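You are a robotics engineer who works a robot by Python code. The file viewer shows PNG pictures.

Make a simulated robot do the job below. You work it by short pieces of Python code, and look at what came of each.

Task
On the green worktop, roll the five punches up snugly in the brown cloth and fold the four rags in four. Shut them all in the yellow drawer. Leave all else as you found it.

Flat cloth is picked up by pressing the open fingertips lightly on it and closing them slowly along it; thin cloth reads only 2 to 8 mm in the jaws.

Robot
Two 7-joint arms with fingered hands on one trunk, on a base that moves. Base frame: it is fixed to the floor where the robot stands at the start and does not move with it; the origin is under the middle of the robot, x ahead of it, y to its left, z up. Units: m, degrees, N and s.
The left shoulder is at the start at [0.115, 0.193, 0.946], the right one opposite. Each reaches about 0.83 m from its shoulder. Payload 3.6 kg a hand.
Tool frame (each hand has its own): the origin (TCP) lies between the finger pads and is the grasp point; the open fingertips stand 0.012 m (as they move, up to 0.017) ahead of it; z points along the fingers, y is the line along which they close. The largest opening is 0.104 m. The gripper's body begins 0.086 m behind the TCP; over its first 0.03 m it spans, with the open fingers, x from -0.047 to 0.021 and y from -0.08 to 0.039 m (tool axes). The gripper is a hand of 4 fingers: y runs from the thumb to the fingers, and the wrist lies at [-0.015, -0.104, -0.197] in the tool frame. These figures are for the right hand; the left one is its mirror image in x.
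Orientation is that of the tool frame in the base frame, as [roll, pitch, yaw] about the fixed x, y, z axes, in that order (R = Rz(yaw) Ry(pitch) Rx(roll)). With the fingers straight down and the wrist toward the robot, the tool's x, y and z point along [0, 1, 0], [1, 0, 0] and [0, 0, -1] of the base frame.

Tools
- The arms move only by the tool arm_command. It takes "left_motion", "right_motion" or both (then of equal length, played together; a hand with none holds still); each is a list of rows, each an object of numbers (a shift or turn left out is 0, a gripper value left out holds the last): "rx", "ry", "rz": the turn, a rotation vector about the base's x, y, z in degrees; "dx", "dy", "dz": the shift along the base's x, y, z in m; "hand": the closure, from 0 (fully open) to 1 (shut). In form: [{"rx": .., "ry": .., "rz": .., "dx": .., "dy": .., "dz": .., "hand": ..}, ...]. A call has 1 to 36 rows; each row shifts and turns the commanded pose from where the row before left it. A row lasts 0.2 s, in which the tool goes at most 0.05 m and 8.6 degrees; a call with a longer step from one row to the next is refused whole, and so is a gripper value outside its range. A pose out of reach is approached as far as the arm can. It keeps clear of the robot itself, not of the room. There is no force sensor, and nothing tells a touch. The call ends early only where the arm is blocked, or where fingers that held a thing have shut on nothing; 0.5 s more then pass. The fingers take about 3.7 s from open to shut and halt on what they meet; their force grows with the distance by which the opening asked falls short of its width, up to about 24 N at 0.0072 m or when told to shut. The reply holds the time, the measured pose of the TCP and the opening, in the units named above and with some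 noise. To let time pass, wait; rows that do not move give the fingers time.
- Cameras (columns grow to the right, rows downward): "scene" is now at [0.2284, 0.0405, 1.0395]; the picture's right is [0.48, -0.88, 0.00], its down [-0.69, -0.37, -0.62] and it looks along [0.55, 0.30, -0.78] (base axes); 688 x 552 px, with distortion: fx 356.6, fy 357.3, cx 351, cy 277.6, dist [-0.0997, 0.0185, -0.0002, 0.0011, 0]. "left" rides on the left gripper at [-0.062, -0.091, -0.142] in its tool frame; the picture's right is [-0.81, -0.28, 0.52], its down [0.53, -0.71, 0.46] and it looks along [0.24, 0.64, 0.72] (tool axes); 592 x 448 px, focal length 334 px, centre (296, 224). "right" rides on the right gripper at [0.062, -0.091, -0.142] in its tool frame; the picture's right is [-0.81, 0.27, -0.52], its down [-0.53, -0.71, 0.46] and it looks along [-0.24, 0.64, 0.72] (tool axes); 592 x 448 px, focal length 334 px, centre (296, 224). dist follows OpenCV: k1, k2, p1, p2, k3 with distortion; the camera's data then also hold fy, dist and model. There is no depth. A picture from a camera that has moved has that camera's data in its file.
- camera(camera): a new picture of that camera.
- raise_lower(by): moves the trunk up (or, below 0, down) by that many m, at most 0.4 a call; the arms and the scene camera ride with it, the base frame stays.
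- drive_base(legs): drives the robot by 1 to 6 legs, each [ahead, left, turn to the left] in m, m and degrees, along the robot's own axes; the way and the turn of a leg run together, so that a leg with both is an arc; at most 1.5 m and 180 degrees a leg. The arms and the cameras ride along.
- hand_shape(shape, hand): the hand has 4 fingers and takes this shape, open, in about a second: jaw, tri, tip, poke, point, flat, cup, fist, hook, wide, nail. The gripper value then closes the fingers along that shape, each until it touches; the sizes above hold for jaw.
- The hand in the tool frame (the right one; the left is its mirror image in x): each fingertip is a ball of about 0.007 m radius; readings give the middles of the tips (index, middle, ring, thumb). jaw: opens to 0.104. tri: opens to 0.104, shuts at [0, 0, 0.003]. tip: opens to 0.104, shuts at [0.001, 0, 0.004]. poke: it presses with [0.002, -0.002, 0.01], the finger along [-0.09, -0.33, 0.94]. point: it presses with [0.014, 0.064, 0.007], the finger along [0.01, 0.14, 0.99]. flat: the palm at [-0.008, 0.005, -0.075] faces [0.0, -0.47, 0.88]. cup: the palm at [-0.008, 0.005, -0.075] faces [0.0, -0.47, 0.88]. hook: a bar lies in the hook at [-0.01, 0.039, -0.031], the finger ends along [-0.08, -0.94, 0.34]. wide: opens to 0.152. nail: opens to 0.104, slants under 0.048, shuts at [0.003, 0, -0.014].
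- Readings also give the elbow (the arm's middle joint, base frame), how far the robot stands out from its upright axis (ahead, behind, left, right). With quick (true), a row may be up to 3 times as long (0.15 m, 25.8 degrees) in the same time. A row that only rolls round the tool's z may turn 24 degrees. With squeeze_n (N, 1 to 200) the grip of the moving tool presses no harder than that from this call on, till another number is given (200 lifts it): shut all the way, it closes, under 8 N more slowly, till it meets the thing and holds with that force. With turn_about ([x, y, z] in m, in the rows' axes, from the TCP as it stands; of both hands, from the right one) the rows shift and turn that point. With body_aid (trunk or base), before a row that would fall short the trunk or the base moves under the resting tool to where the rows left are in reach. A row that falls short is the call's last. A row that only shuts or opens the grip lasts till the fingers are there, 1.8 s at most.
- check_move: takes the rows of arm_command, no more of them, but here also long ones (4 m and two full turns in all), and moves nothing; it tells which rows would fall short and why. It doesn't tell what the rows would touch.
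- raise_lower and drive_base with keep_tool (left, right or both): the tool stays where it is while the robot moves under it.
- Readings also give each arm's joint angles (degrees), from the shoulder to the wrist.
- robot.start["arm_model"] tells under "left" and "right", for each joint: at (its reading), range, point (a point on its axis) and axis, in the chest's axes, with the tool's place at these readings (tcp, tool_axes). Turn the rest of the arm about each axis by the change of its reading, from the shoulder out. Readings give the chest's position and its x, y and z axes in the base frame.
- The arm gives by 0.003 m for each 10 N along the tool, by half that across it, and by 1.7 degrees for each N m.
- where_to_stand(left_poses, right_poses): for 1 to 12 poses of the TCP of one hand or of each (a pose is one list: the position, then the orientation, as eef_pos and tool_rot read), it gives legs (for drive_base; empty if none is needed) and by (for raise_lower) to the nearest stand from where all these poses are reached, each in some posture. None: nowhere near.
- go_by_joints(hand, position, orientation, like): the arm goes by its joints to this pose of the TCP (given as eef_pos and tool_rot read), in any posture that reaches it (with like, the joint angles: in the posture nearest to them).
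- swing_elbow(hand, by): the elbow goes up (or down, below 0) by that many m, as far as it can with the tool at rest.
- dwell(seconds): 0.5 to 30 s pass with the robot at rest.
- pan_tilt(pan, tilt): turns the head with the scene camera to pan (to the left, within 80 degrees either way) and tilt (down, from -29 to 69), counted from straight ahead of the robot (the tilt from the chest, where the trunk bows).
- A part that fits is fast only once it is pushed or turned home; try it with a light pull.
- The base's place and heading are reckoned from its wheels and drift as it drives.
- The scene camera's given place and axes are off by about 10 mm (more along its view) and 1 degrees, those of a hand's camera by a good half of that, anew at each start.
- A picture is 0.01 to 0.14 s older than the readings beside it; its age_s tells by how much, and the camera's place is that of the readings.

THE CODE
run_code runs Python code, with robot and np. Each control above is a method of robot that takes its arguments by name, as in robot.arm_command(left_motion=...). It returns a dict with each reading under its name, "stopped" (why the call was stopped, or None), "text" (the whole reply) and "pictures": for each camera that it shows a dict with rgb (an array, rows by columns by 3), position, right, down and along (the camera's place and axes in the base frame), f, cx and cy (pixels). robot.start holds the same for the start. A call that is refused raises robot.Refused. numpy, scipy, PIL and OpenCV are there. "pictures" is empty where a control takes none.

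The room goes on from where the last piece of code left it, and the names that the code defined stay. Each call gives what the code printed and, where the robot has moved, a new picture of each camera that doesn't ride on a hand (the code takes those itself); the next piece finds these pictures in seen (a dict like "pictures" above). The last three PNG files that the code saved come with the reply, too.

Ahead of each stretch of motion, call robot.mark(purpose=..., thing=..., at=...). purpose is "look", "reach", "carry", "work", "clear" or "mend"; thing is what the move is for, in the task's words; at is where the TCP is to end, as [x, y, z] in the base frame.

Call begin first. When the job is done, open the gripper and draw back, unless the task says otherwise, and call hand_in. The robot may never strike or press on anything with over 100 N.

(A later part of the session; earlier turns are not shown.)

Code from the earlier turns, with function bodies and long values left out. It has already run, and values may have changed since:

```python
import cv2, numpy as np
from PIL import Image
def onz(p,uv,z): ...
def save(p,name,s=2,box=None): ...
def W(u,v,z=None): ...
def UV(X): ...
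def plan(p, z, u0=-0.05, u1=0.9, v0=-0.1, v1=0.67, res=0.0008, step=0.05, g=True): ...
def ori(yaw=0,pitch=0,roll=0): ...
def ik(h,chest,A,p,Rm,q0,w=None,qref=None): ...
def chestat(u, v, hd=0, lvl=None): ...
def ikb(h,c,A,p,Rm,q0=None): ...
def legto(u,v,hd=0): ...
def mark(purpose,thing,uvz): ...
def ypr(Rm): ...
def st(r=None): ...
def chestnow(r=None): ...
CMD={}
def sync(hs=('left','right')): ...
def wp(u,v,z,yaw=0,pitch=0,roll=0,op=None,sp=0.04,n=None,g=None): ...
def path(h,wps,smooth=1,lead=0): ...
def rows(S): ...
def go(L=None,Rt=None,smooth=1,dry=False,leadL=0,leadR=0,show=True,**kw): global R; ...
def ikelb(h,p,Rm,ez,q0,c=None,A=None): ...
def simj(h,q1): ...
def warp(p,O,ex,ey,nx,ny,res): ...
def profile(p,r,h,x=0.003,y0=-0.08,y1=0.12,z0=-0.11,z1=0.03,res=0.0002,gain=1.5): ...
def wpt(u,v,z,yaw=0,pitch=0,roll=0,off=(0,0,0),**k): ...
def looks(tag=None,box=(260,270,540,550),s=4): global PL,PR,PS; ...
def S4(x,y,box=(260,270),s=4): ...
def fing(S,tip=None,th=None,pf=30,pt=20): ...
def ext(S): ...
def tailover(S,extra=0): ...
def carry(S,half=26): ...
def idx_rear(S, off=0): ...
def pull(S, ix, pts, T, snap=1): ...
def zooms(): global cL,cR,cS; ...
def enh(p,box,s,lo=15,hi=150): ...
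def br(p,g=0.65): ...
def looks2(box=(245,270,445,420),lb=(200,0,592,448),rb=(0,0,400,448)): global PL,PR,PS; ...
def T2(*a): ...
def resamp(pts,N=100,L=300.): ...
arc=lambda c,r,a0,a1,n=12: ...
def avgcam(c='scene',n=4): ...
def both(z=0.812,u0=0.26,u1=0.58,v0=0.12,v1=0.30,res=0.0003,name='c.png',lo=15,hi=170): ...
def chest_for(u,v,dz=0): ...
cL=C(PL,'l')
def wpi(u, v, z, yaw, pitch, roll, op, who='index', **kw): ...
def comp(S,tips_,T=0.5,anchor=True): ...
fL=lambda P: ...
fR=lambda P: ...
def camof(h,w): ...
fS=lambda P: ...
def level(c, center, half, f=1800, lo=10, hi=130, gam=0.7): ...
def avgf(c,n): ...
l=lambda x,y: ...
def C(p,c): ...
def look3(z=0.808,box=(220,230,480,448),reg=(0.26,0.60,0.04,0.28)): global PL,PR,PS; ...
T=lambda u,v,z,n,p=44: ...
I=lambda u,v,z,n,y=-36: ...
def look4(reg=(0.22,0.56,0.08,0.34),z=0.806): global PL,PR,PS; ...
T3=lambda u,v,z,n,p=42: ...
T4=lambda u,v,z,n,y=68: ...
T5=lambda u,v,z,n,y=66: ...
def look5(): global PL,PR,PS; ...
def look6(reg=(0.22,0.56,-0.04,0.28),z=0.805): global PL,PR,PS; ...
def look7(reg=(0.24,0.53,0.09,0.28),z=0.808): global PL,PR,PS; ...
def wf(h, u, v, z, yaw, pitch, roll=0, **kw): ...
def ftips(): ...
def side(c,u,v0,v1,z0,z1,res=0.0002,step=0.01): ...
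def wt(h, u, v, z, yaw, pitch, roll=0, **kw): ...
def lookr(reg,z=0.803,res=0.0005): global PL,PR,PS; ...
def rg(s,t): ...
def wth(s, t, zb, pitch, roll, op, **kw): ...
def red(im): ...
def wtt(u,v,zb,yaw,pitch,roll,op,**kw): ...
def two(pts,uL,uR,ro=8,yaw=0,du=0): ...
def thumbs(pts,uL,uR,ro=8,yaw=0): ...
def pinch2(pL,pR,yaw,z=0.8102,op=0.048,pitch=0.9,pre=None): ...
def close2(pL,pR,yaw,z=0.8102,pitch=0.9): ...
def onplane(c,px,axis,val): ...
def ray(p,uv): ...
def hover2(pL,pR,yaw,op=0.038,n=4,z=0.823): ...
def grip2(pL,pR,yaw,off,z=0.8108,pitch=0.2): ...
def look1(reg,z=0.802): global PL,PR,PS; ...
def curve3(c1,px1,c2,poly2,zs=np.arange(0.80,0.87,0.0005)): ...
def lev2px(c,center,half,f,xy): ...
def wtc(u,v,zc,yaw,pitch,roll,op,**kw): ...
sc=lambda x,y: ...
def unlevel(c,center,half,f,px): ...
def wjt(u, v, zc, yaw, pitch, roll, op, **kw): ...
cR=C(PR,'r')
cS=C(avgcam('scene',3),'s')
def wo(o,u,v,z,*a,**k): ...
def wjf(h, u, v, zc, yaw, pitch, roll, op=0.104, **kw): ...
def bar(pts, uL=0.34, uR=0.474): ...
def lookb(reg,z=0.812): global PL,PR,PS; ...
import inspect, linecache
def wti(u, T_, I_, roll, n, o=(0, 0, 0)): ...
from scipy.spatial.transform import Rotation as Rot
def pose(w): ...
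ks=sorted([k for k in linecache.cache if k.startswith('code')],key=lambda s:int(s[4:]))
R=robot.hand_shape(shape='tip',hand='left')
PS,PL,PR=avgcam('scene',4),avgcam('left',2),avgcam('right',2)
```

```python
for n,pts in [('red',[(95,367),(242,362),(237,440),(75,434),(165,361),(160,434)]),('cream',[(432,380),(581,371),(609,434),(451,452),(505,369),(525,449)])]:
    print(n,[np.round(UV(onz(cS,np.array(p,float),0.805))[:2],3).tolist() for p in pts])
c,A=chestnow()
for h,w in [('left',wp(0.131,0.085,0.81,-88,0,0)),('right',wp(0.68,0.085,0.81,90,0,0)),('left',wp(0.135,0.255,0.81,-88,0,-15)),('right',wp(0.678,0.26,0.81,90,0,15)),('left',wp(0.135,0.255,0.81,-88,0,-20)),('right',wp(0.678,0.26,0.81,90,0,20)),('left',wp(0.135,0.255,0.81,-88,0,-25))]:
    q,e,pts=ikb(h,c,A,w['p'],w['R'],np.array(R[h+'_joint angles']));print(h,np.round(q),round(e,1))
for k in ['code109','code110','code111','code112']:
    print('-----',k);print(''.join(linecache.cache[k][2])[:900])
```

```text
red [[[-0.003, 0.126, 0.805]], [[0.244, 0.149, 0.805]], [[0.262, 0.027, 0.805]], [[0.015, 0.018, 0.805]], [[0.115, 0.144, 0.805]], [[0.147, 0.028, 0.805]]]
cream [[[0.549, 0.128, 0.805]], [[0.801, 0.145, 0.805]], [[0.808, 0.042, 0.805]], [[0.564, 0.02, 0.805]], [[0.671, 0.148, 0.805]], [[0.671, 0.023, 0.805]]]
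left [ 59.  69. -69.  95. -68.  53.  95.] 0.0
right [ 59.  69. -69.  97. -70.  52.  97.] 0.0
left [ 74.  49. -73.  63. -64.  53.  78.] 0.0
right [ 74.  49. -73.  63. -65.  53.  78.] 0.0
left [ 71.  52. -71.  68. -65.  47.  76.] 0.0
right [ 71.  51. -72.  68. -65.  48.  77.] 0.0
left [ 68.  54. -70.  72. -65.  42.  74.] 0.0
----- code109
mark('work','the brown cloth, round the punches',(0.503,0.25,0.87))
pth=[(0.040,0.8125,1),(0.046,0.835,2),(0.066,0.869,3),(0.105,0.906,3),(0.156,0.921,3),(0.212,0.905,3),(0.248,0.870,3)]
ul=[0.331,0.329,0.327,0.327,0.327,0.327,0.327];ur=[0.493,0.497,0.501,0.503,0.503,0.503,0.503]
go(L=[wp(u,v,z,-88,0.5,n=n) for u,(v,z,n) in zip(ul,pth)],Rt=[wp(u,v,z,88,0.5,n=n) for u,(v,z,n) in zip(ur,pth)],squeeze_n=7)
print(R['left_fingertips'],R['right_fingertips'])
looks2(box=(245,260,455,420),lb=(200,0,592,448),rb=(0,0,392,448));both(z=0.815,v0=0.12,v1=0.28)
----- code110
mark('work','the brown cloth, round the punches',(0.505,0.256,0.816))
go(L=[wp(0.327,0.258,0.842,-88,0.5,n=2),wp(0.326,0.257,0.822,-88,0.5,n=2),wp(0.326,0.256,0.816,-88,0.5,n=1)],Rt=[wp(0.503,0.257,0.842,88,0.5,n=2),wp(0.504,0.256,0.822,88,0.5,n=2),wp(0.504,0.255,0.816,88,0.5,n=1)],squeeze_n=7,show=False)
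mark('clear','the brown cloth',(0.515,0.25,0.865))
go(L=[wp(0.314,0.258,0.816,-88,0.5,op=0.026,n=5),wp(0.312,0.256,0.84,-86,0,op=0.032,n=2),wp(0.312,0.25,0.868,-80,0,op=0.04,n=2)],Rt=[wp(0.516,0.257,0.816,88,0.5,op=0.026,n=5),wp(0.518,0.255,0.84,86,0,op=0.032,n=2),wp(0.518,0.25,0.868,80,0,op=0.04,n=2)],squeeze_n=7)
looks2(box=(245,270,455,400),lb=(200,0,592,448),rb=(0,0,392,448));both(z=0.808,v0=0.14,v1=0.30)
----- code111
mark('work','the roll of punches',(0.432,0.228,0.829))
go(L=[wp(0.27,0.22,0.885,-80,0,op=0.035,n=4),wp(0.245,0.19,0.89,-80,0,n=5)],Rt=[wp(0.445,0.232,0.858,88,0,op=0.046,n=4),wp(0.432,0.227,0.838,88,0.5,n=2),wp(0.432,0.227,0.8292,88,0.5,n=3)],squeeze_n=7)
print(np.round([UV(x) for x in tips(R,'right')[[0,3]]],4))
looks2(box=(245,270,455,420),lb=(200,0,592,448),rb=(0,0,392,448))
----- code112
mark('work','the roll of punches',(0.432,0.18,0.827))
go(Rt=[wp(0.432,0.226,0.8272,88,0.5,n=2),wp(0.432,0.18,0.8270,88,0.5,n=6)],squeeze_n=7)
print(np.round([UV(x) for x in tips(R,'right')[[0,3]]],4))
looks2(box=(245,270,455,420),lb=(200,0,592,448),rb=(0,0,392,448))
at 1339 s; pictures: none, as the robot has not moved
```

```python
pL,pR=(0.130,0.084),(0.680,0.084);yL,yR=-84.5,95
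mark('reach','red and cream rags',(*pR,0.812))
go(L=[wp(0.19,0.105,0.865,-52,6,0,op=0.075,n=5),wp(0.134,0.085,0.85,-82,1,0,op=0.054,n=5),wp(*pL,0.828,yL,0,0,op=0.052,n=2),wp(*pL,0.828,yL,0,0,n=1)],
   Rt=[wp(0.62,0.105,0.865,54,6,0,op=0.075,n=5),wp(0.676,0.085,0.85,92,1,0,op=0.054,n=5),wp(*pR,0.828,yR,0,0,op=0.052,n=2),wp(*pR,0.828,yR,0,0,n=1)],squeeze_n=7)
ftips()
offs=[UV(R[h+'_eef_pos'])-UV(CMD[h][0]) for h in ('left','right')]
PS,PL,PR=avgcam('scene',3),avgcam('left',2),avgcam('right',2);zooms()
save(np.hstack([br(PL)['rgb'],PR['rgb']]),'a.png',1.4)
Image.fromarray(np.hstack([plan(br(cL),0.806,-0.03,0.33,-0.02,0.2,res=0.0004,step=0.02),plan(cR,0.806,0.48,0.84,-0.02,0.2,res=0.0004,step=0.02)])).save('b.png')
save(plan(br(cS),0.806,-0.04,0.86,-0.03,0.36,res=0.0005,step=0.02),'c.png',1)
```

```text
left uvz [0.1311 0.0841 0.8285] ypr [-84.7  -0.2  -0.2] open 0.0519 tip q [ 74.  73. -87.  99. 116. -46. -82.] elb [-0.07 -0.14  1.17]
right uvz [0.6802 0.0838 0.8279] ypr [94.7  0.2 -0.2] open 0.0513 tip q [ 80.  70. -93.  98. 118. -51. -88.] elb [ 0.89 -0.12  1.17]
t 1343.6 base [ 0.4173 -0.2785] 0.3 chest [ 0.4149 -0.251   1.2494]
 err left [1.1 0.1 0.5] tips z [0.8179 0.8685 0.8781 0.8192]
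 err right [ 0.2 -0.2 -0.1] tips z [0.8176 0.8687 0.8754 0.8178]
left [[0.1628, 0.0872, 0.8249], [0.1273, 0.0926, 0.8755], [0.1228, 0.1082, 0.8851], [0.0974, 0.0802, 0.8262]]
right [[0.647, 0.0803, 0.8246], [0.6843, 0.0934, 0.8757], [0.6856, 0.11, 0.8824], [0.714, 0.0868, 0.8248]]
at 1344 s; pictures: scene, a.png, b.png, c.png
```

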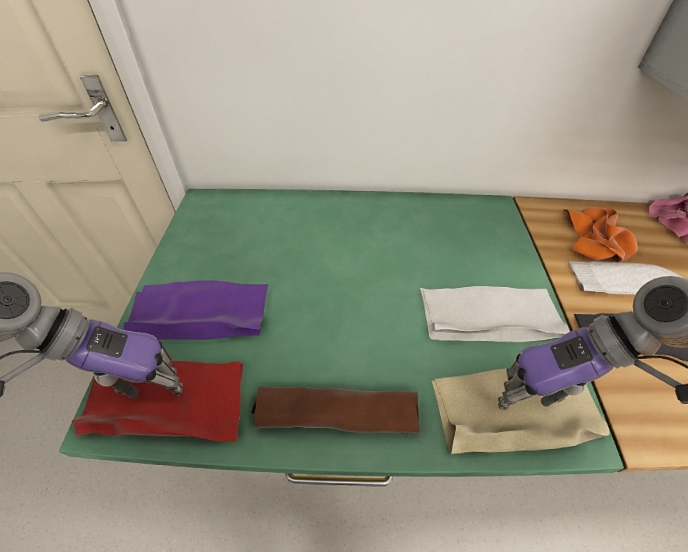

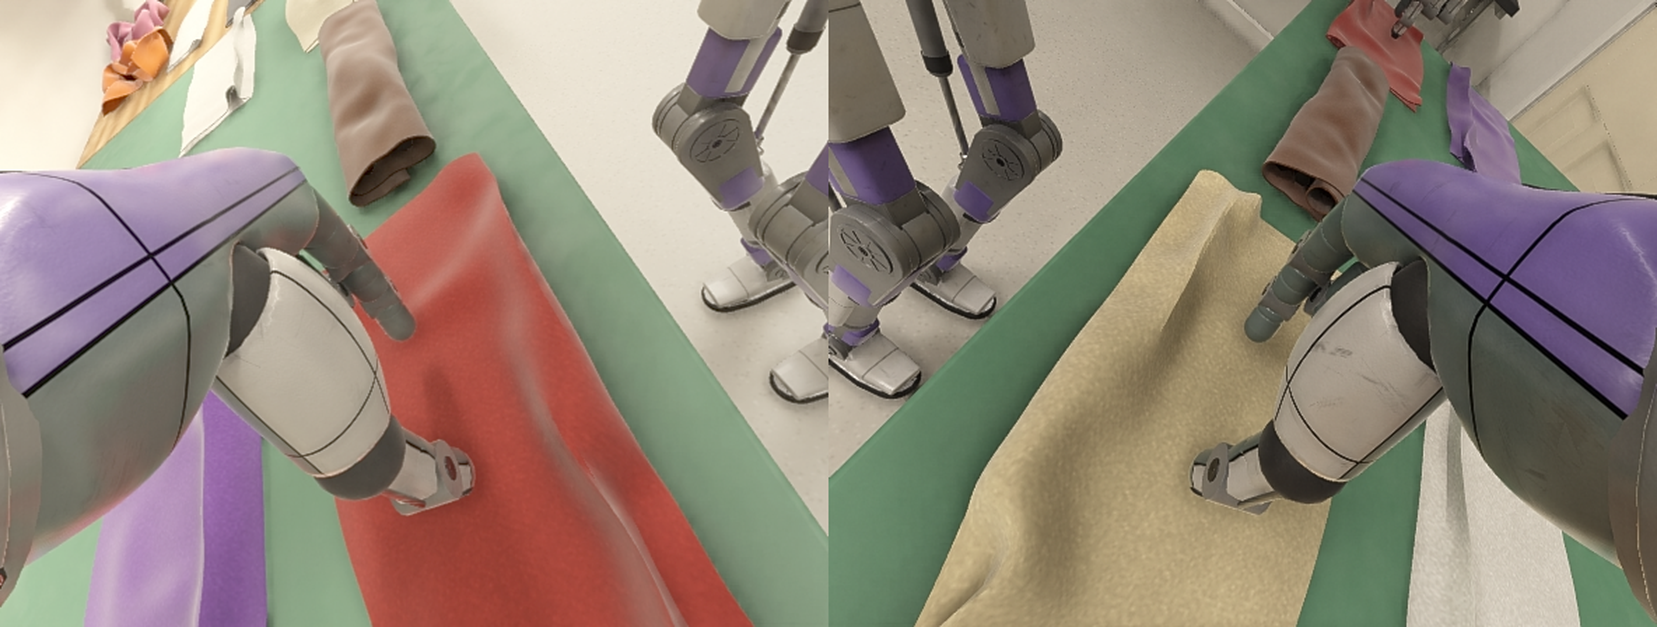

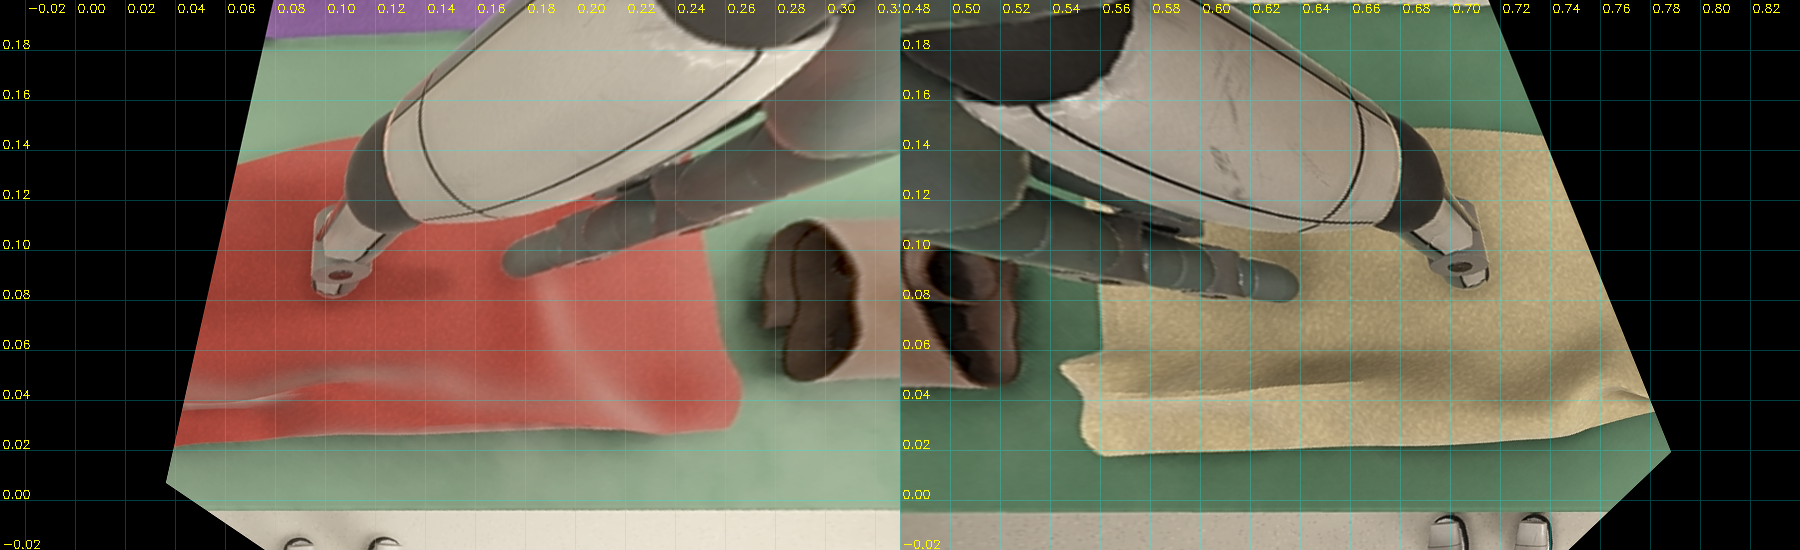

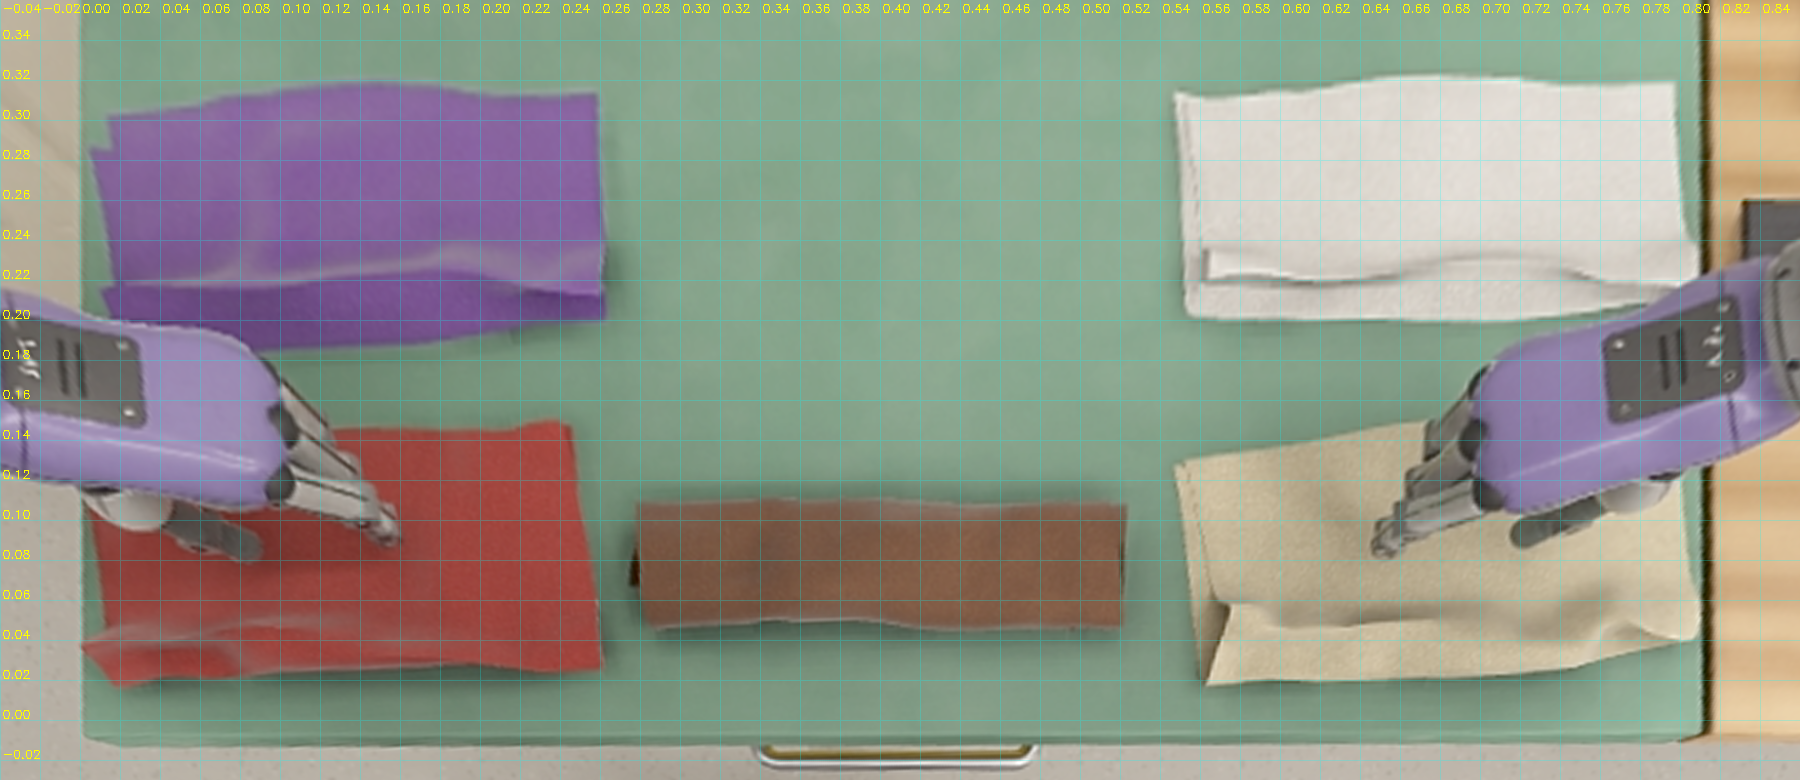

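```python
a=level(cL,W(0.29,0.078,0.812),(400,300),f=2600,lo=0,hi=110,gam=0.55)
b=level(cR,W(0.515,0.078,0.812),(400,300),f=2600,lo=0,hi=110,gam=0.55)
Image.fromarray(np.hstack([a,b])).save('a.png')
```

```text
at 1344 s; pictures: a.png
```

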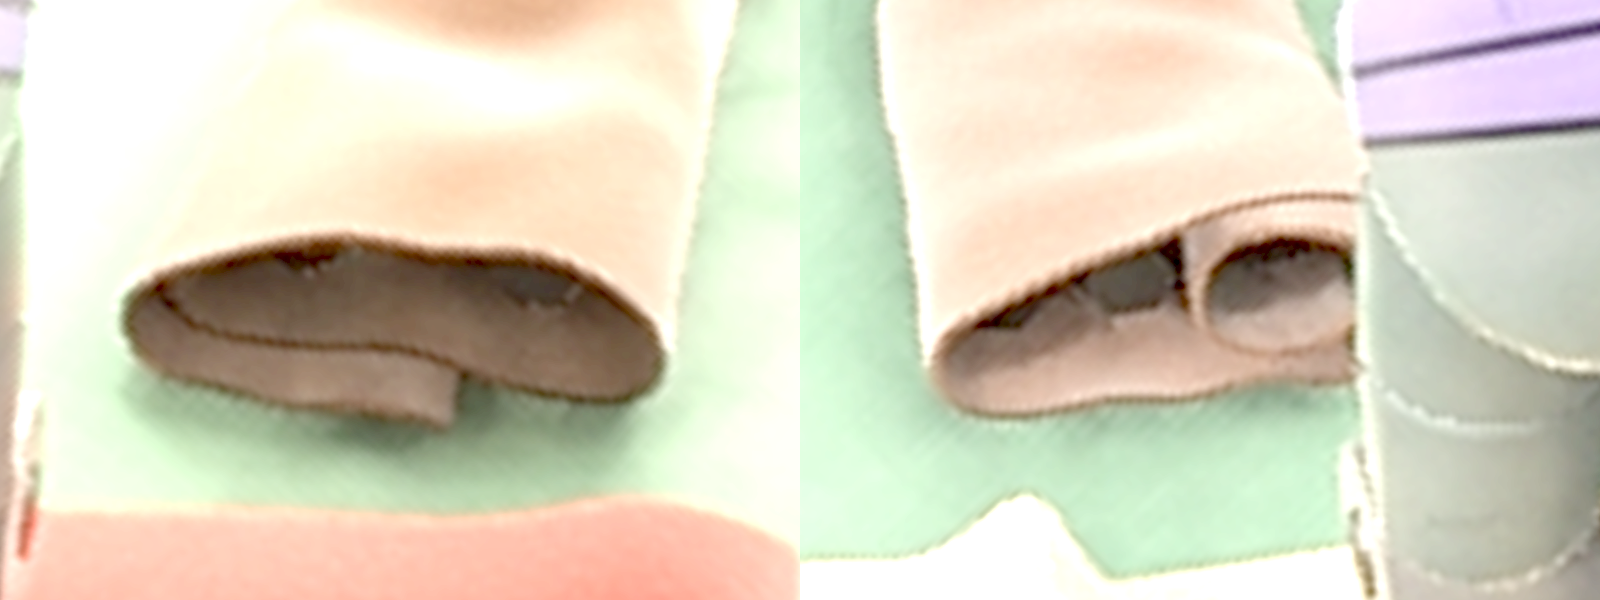

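```python
oL,oR=offs
def pinch2(pL,pR,yL,yR,oL,oR,z=0.8116,roL=0,roR=0,piL=0,piR=-0.5,n=12):
    go(L=[wo(oL,*pL,z,yL,piL,roL,n=3),wo(oL,*pL,z,yL,piL,roL,n=1)],Rt=[wo(oR,*pR,z,yR,piR,roR,n=3),wo(oR,*pR,z,yR,piR,roR,n=1)],smooth=0,squeeze_n=7,show=False);ftips()
    try: go(L=[wo(oL,*pL,z-0.001,yL,piL,roL,g=1,n=n),wo(oL,*pL,z+0.0005,yL,piL,roL,g=1,n=2)],Rt=[wo(oR,*pR,z-0.001,yR,piR,roR,g=1,n=n),wo(oR,*pR,z+0.0005,yR,piR,roR,g=1,n=2)],smooth=0,squeeze_n=7)
    except RuntimeError as e: print(e)
    ftips()
def lookrag():
    global PS,PL,PR
    PS,PL,PR=avgcam('scene',2),avgcam('left',2),avgcam('right',2);zooms()
    save(np.hstack([br(PL)['rgb'],PR['rgb']]),'a.png',1.4)
    save(plan(br(cS),0.806,-0.04,0.86,-0.05,0.36,res=0.0005,step=0.02),'b.png',1)
mark('work','red and cream rags: second fold',(*pR,0.812))
pinch2(pL,pR,yL,yR,oL,oR)
lookrag()
```

```text
left [[0.1616, 0.0874, 0.8096], [0.126, 0.0926, 0.8603], [0.1206, 0.1078, 0.8685], [0.0962, 0.0803, 0.8109]]
right [[0.6466, 0.0807, 0.8094], [0.6835, 0.0934, 0.8607], [0.6849, 0.1099, 0.8676], [0.7136, 0.0871, 0.81]]
left uvz [0.1298 0.0838 0.8124] ypr [-84.6  -0.3  -0.2] open 0.0139 tip q [ 72.  72. -87.  96. 117. -45. -84.] elb [-0.07 -0.14  1.17]
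right uvz [0.6805 0.0845 0.8123] ypr [94.6 -0.4  0.2] open 0.0119 tip q [ 78.  69. -93.  96. 118. -49. -90.] elb [ 0.89 -0.11  1.17]
t 1348.0 base [ 0.4173 -0.2785] 0.3 chest [ 0.4149 -0.2512  1.2493]
 err left [ 0.9 -0.1  0.8] tips z [0.8031 0.8644 0.8695 0.8042]
 err right [0.7 0.3 0.1] tips z [0.8033 0.8651 0.871  0.8039]
left [[0.1388, 0.0845, 0.8101], [0.1271, 0.0926, 0.8714], [0.1238, 0.1082, 0.8765], [0.1193, 0.0835, 0.8112]]
right [[0.6725, 0.083, 0.8103], [0.6823, 0.094, 0.8721], [0.6821, 0.1097, 0.878], [0.6884, 0.085, 0.8109]]
at 1348 s; pictures: scene, a.png, b.png
```

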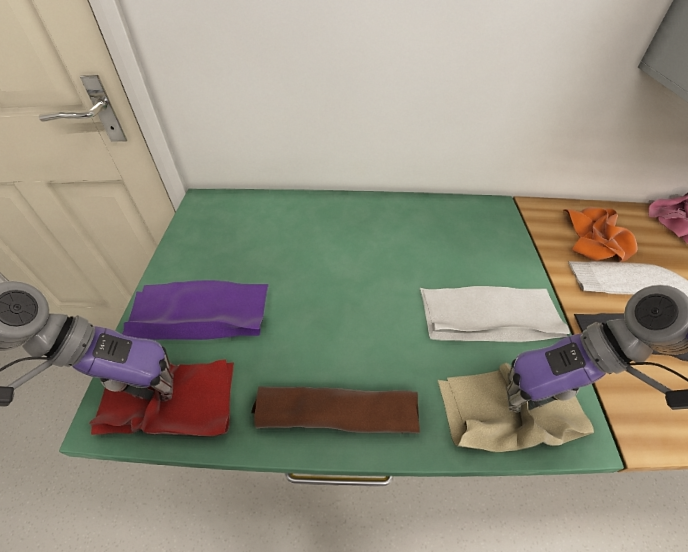

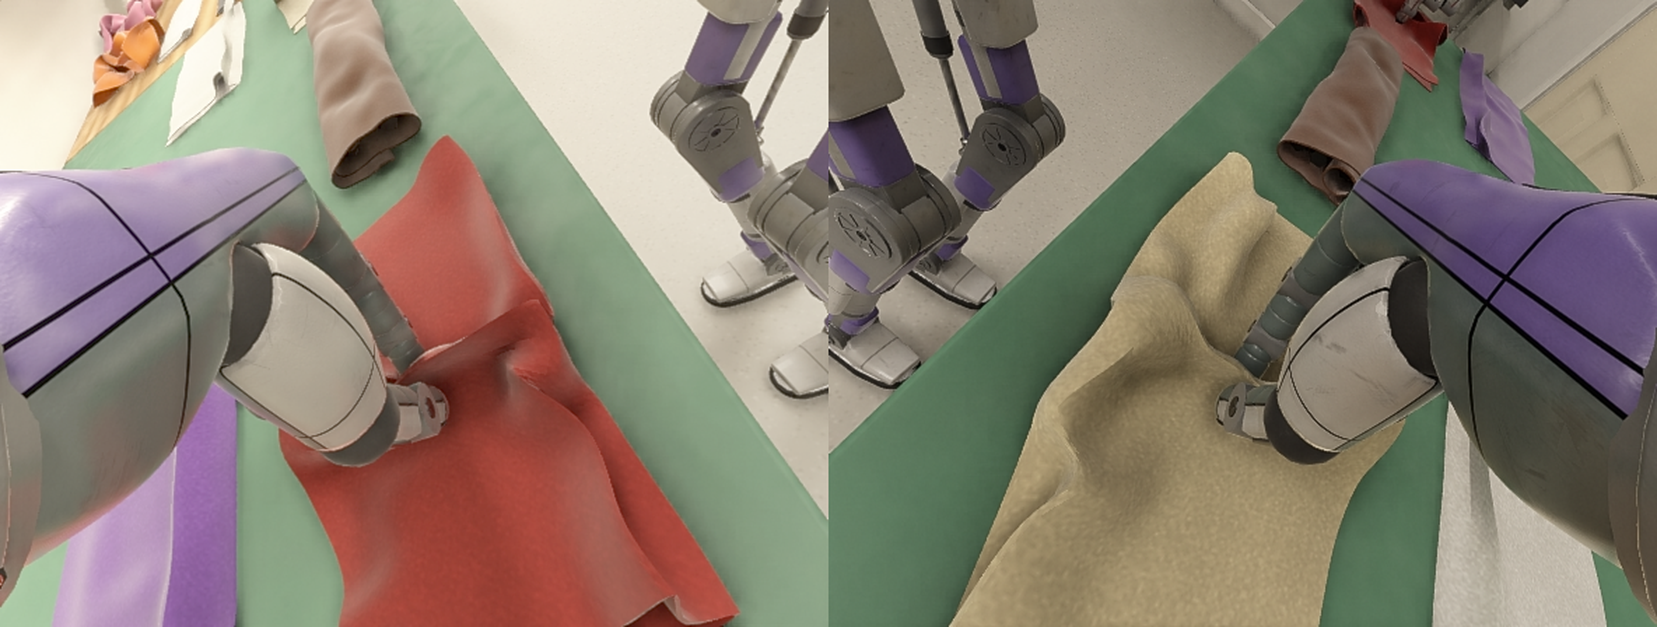

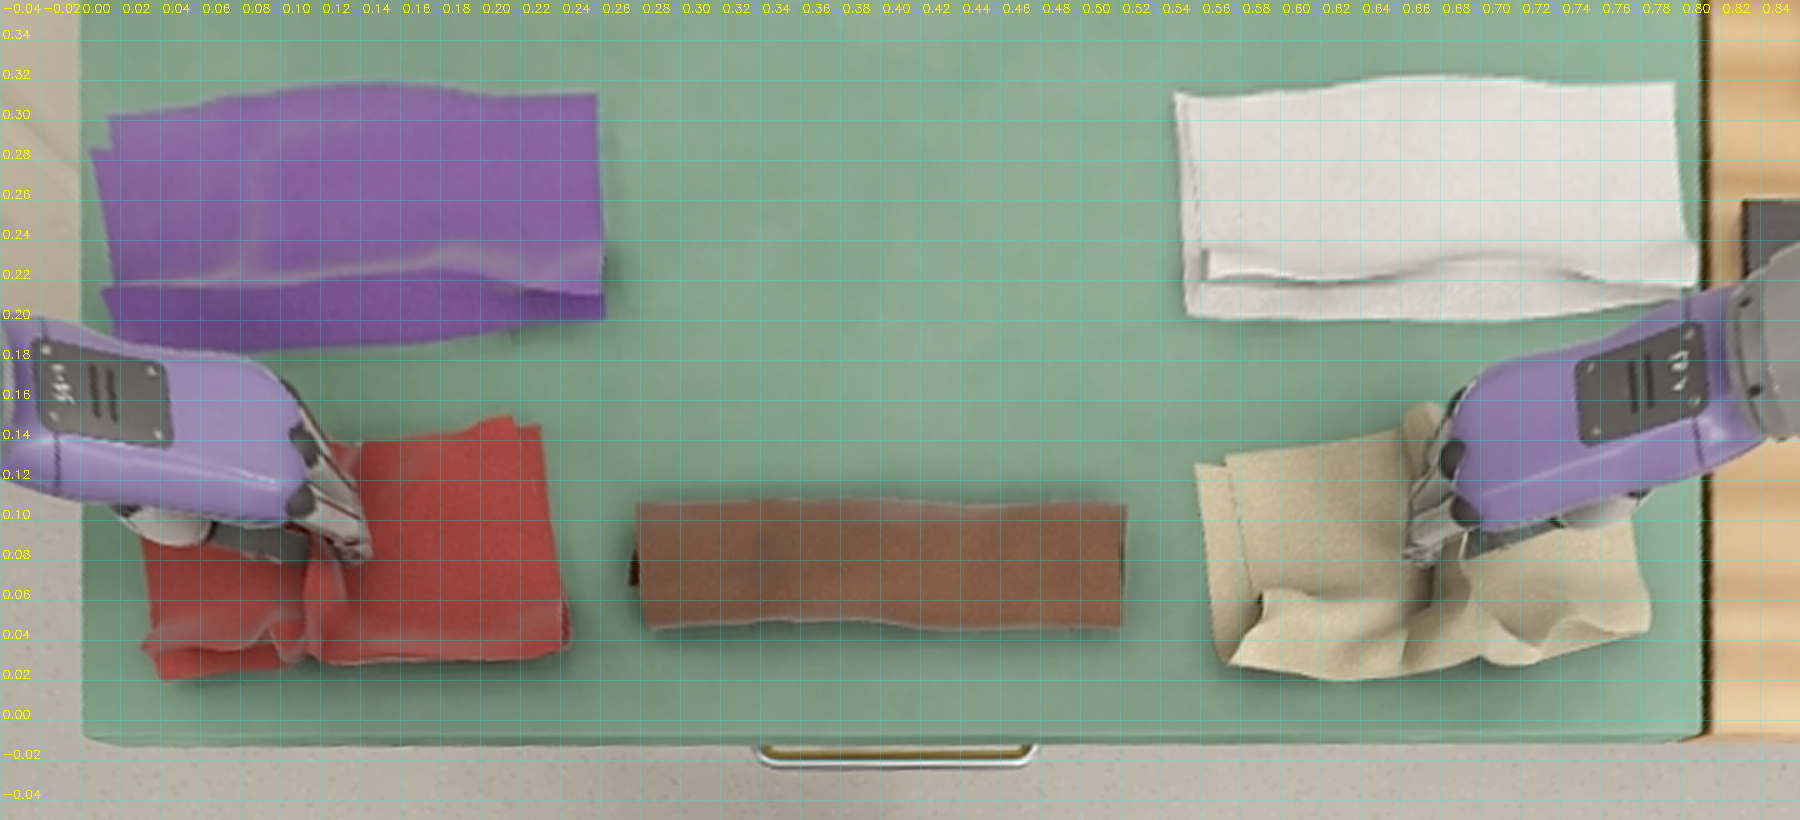

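```python
mark('work','red and cream rags: second fold',(0.68,0.09,0.95))
go(L=[wp(0.130,0.085,0.835,yL,0,0,n=3),wp(0.130,0.087,0.90,yL,0,0,n=4)],Rt=[wp(0.680,0.085,0.835,yR,0,0,n=3),wp(0.680,0.087,0.90,yR,0,0,n=4)],squeeze_n=9)
lookrag()
```

```text
left uvz [0.1306 0.0867 0.9006] ypr [-84.6  -0.2  -0.3] open 0.0081 tip q [ 79.  79. -81. 107. 115. -54. -74.] elb [-0.08 -0.16  1.2 ]
right uvz [0.6802 0.0871 0.8999] ypr [95.1  0.2 -0.1] open 0.0087 tip q [ 85.  76. -88. 105. 117. -59. -81.] elb [ 0.9  -0.13  1.2 ]
t 1349.9 base [ 0.4173 -0.2785] 0.3 chest [ 0.4148 -0.2511  1.2494]
 err left [ 0.6 -0.3  0.6] tips z [0.8904 0.9527 0.9577 0.8918]
 err right [ 0.2  0.1 -0.1] tips z [0.8904 0.9526 0.9584 0.8912]
at 1350 s; pictures: scene, a.png, b.png
```

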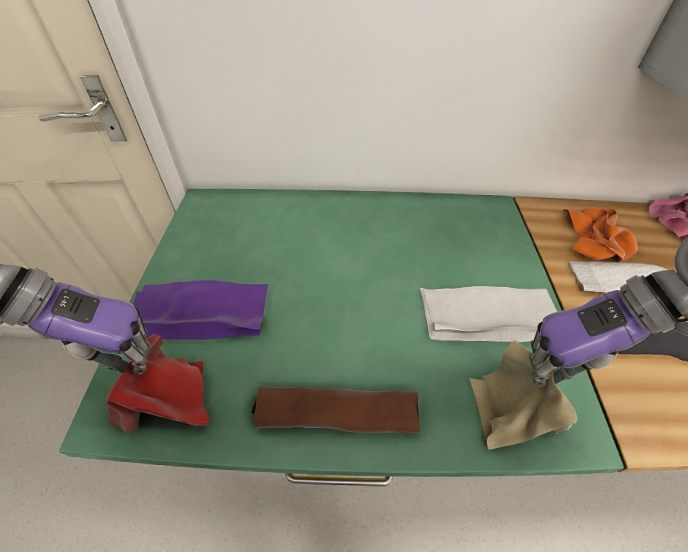

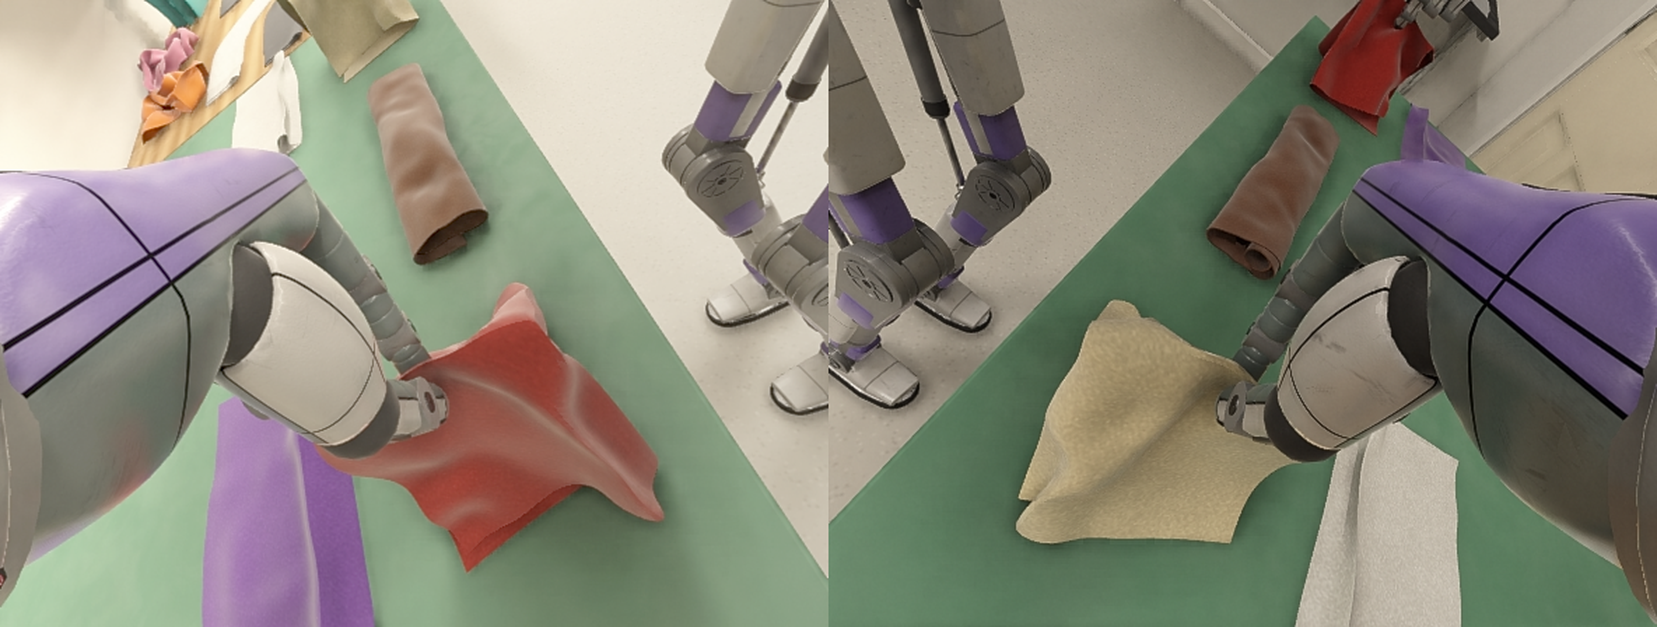

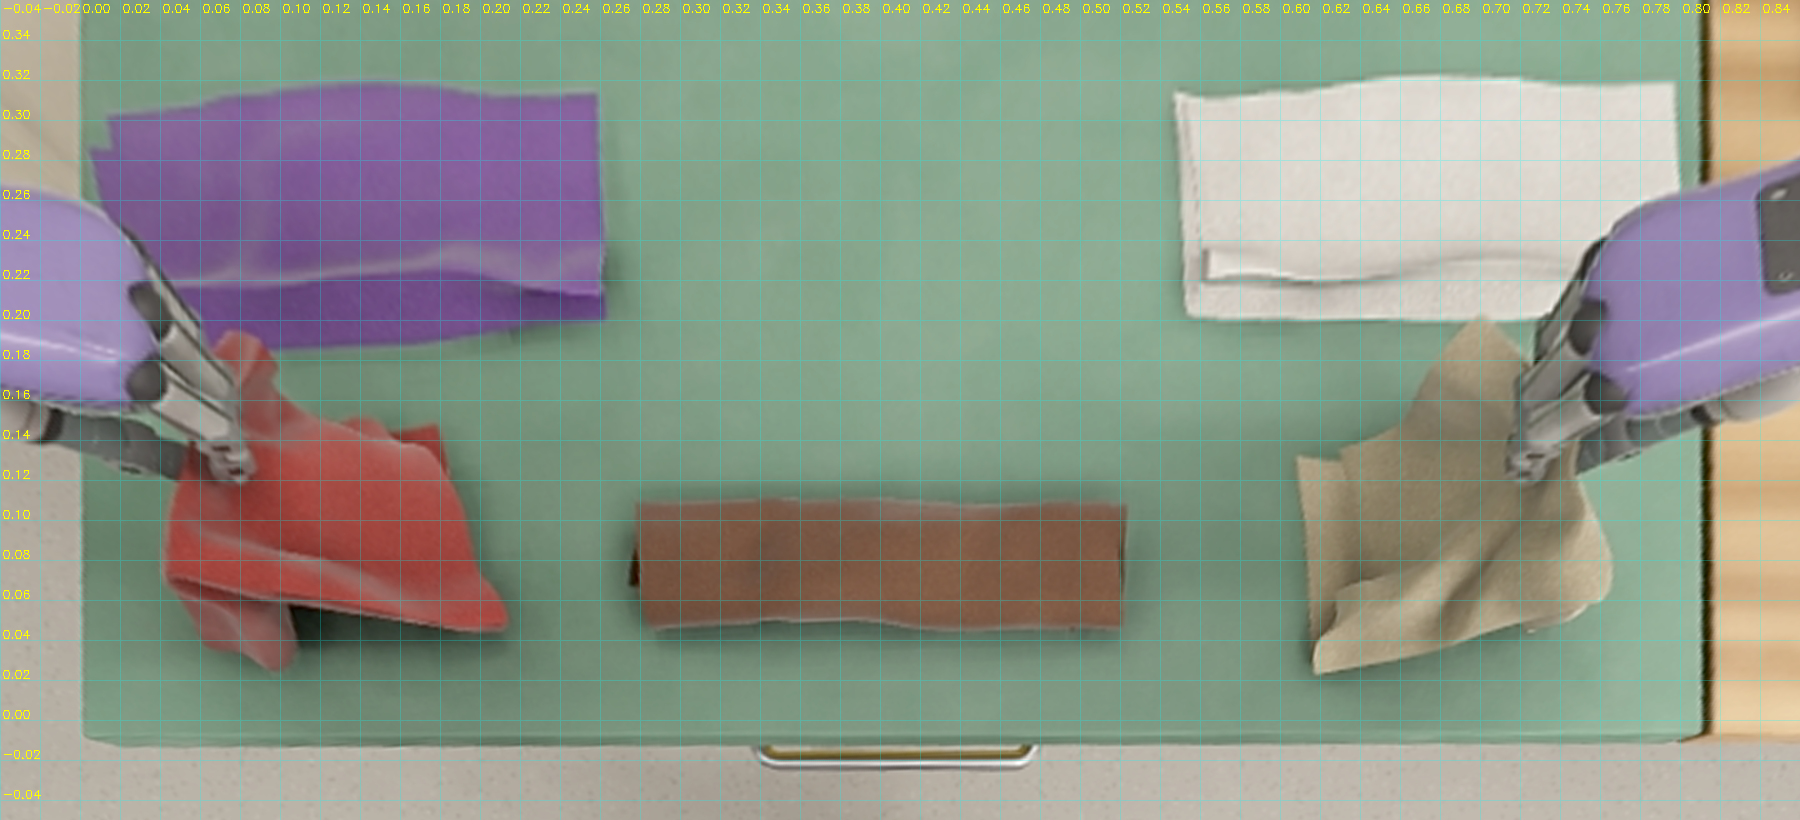

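```python
def layp(u,ro,pts): return [wp(u,v,z,0,p,ro,n=n) for v,z,p,n in pts]
up_L=[wp(0.128,0.092,0.945,-80,0,0,n=2),wp(0.10,0.125,0.965,-42,4,0,n=6),wp(0.068,0.150,0.958,0,12,0,n=6)]
up_R=[wp(0.682,0.092,0.945,90,0,0,n=2),wp(0.71,0.125,0.965,46,4,0,n=6),wp(0.745,0.150,0.958,0,12,0,n=6)]
dn=[(0.145,0.925,24,2),(0.115,0.900,33,2),(0.075,0.872,42,2),(0.035,0.842,52,2),(0.005,0.822,60,2),(-0.008,0.816,64,2)]
print(go(L=up_L+layp(0.068,0,dn),Rt=up_R+layp(0.745,0,dn),dry=True))
c,A=chestnow()
for h,u in [('left',0.068),('right',0.745)]:
  for pit in (45,55,64,75):
    w=wp(u,-0.008,0.816,0,pit,0);q,e,pts=ikb(h,c,A,w['p'],w['R'],np.array([40,40,-80,110,-40,-70,80.]));print(h,pit,np.round(q),round(e,1),np.round(UV(pts[3]),2),np.round(UV(pts[5]),2))
```

```text
rows 26 in reach
True
left 45 [ -6.  74. -56. 108. -90. -73. 147.] 0.0 [-0.07 -0.27  1.14] [ 0.05 -0.22  0.88]
left 55 [ -5.  67. -56.  99. -99. -80. 152.] 0.0 [-0.06 -0.28  1.11] [ 0.05 -0.23  0.84]
left 64 [  -3.   61.  -56.   90. -107.  -87.  156.] 0.0 [-0.04 -0.29  1.08] [ 0.05 -0.23  0.81]
left 75 [   0.   53.  -55.   77. -114.  -96.  162.] 0.0 [-0.01 -0.29  1.04] [ 0.05 -0.23  0.77]
right 45 [ -8.  72. -54. 110. -90. -73. 144.] 0.0 [ 0.9  -0.27  1.13] [ 0.76 -0.22  0.88]
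right 55 [  -7.   66.  -55.  101. -100.  -80.  149.] 0.0 [ 0.88 -0.28  1.1 ] [ 0.76 -0.23  0.84]
right 64 [  -5.   59.  -55.   92. -107.  -87.  153.] 0.0 [ 0.86 -0.29  1.07] [ 0.76 -0.23  0.81]
right 75 [  -1.   51.  -54.   79. -115.  -96.  159.] 0.0 [ 0.84 -0.29  1.04] [ 0.76 -0.23  0.77]
at 1350 s; pictures: scene
```

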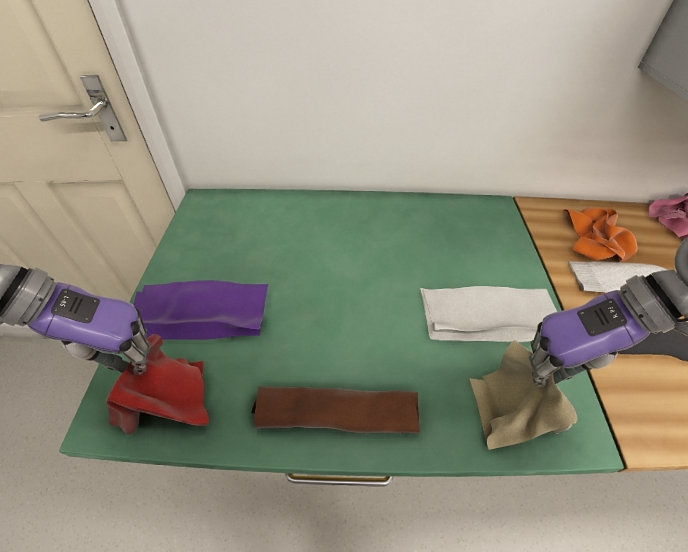

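```python
mark('work','red and cream rags: lay down folded in four',(0.745,-0.008,0.816))
go(L=up_L,Rt=up_R,squeeze_n=9)
lookrag();save(br(PS),'c.png',2,(0,230,688,480))
```

```text
left uvz [0.068  0.1501 0.9581] ypr [-0.1 11.8  0.1] open 0.0078 tip q [ 77.  92. -82. 128.  26. -38.  69.] elb [-0.09 -0.22  1.24]
right uvz [0.7453 0.1503 0.9568] ypr [-0.1 12.1 -0.1] open 0.0087 tip q [ 82.  92. -88. 130.  23. -41.  73.] elb [ 0.92 -0.21  1.23]
t 1353.4 base [ 0.4173 -0.2784] 0.3 chest [ 0.4148 -0.251   1.2494]
 err left [0.  0.1 0.1] tips z [0.9494 1.0084 1.0129 0.9482]
 err right [ 0.3  0.3 -1.2] tips z [0.949  1.0075 1.013  0.948 ]
at 1355 s; pictures: scene, a.png, b.png, c.png
```

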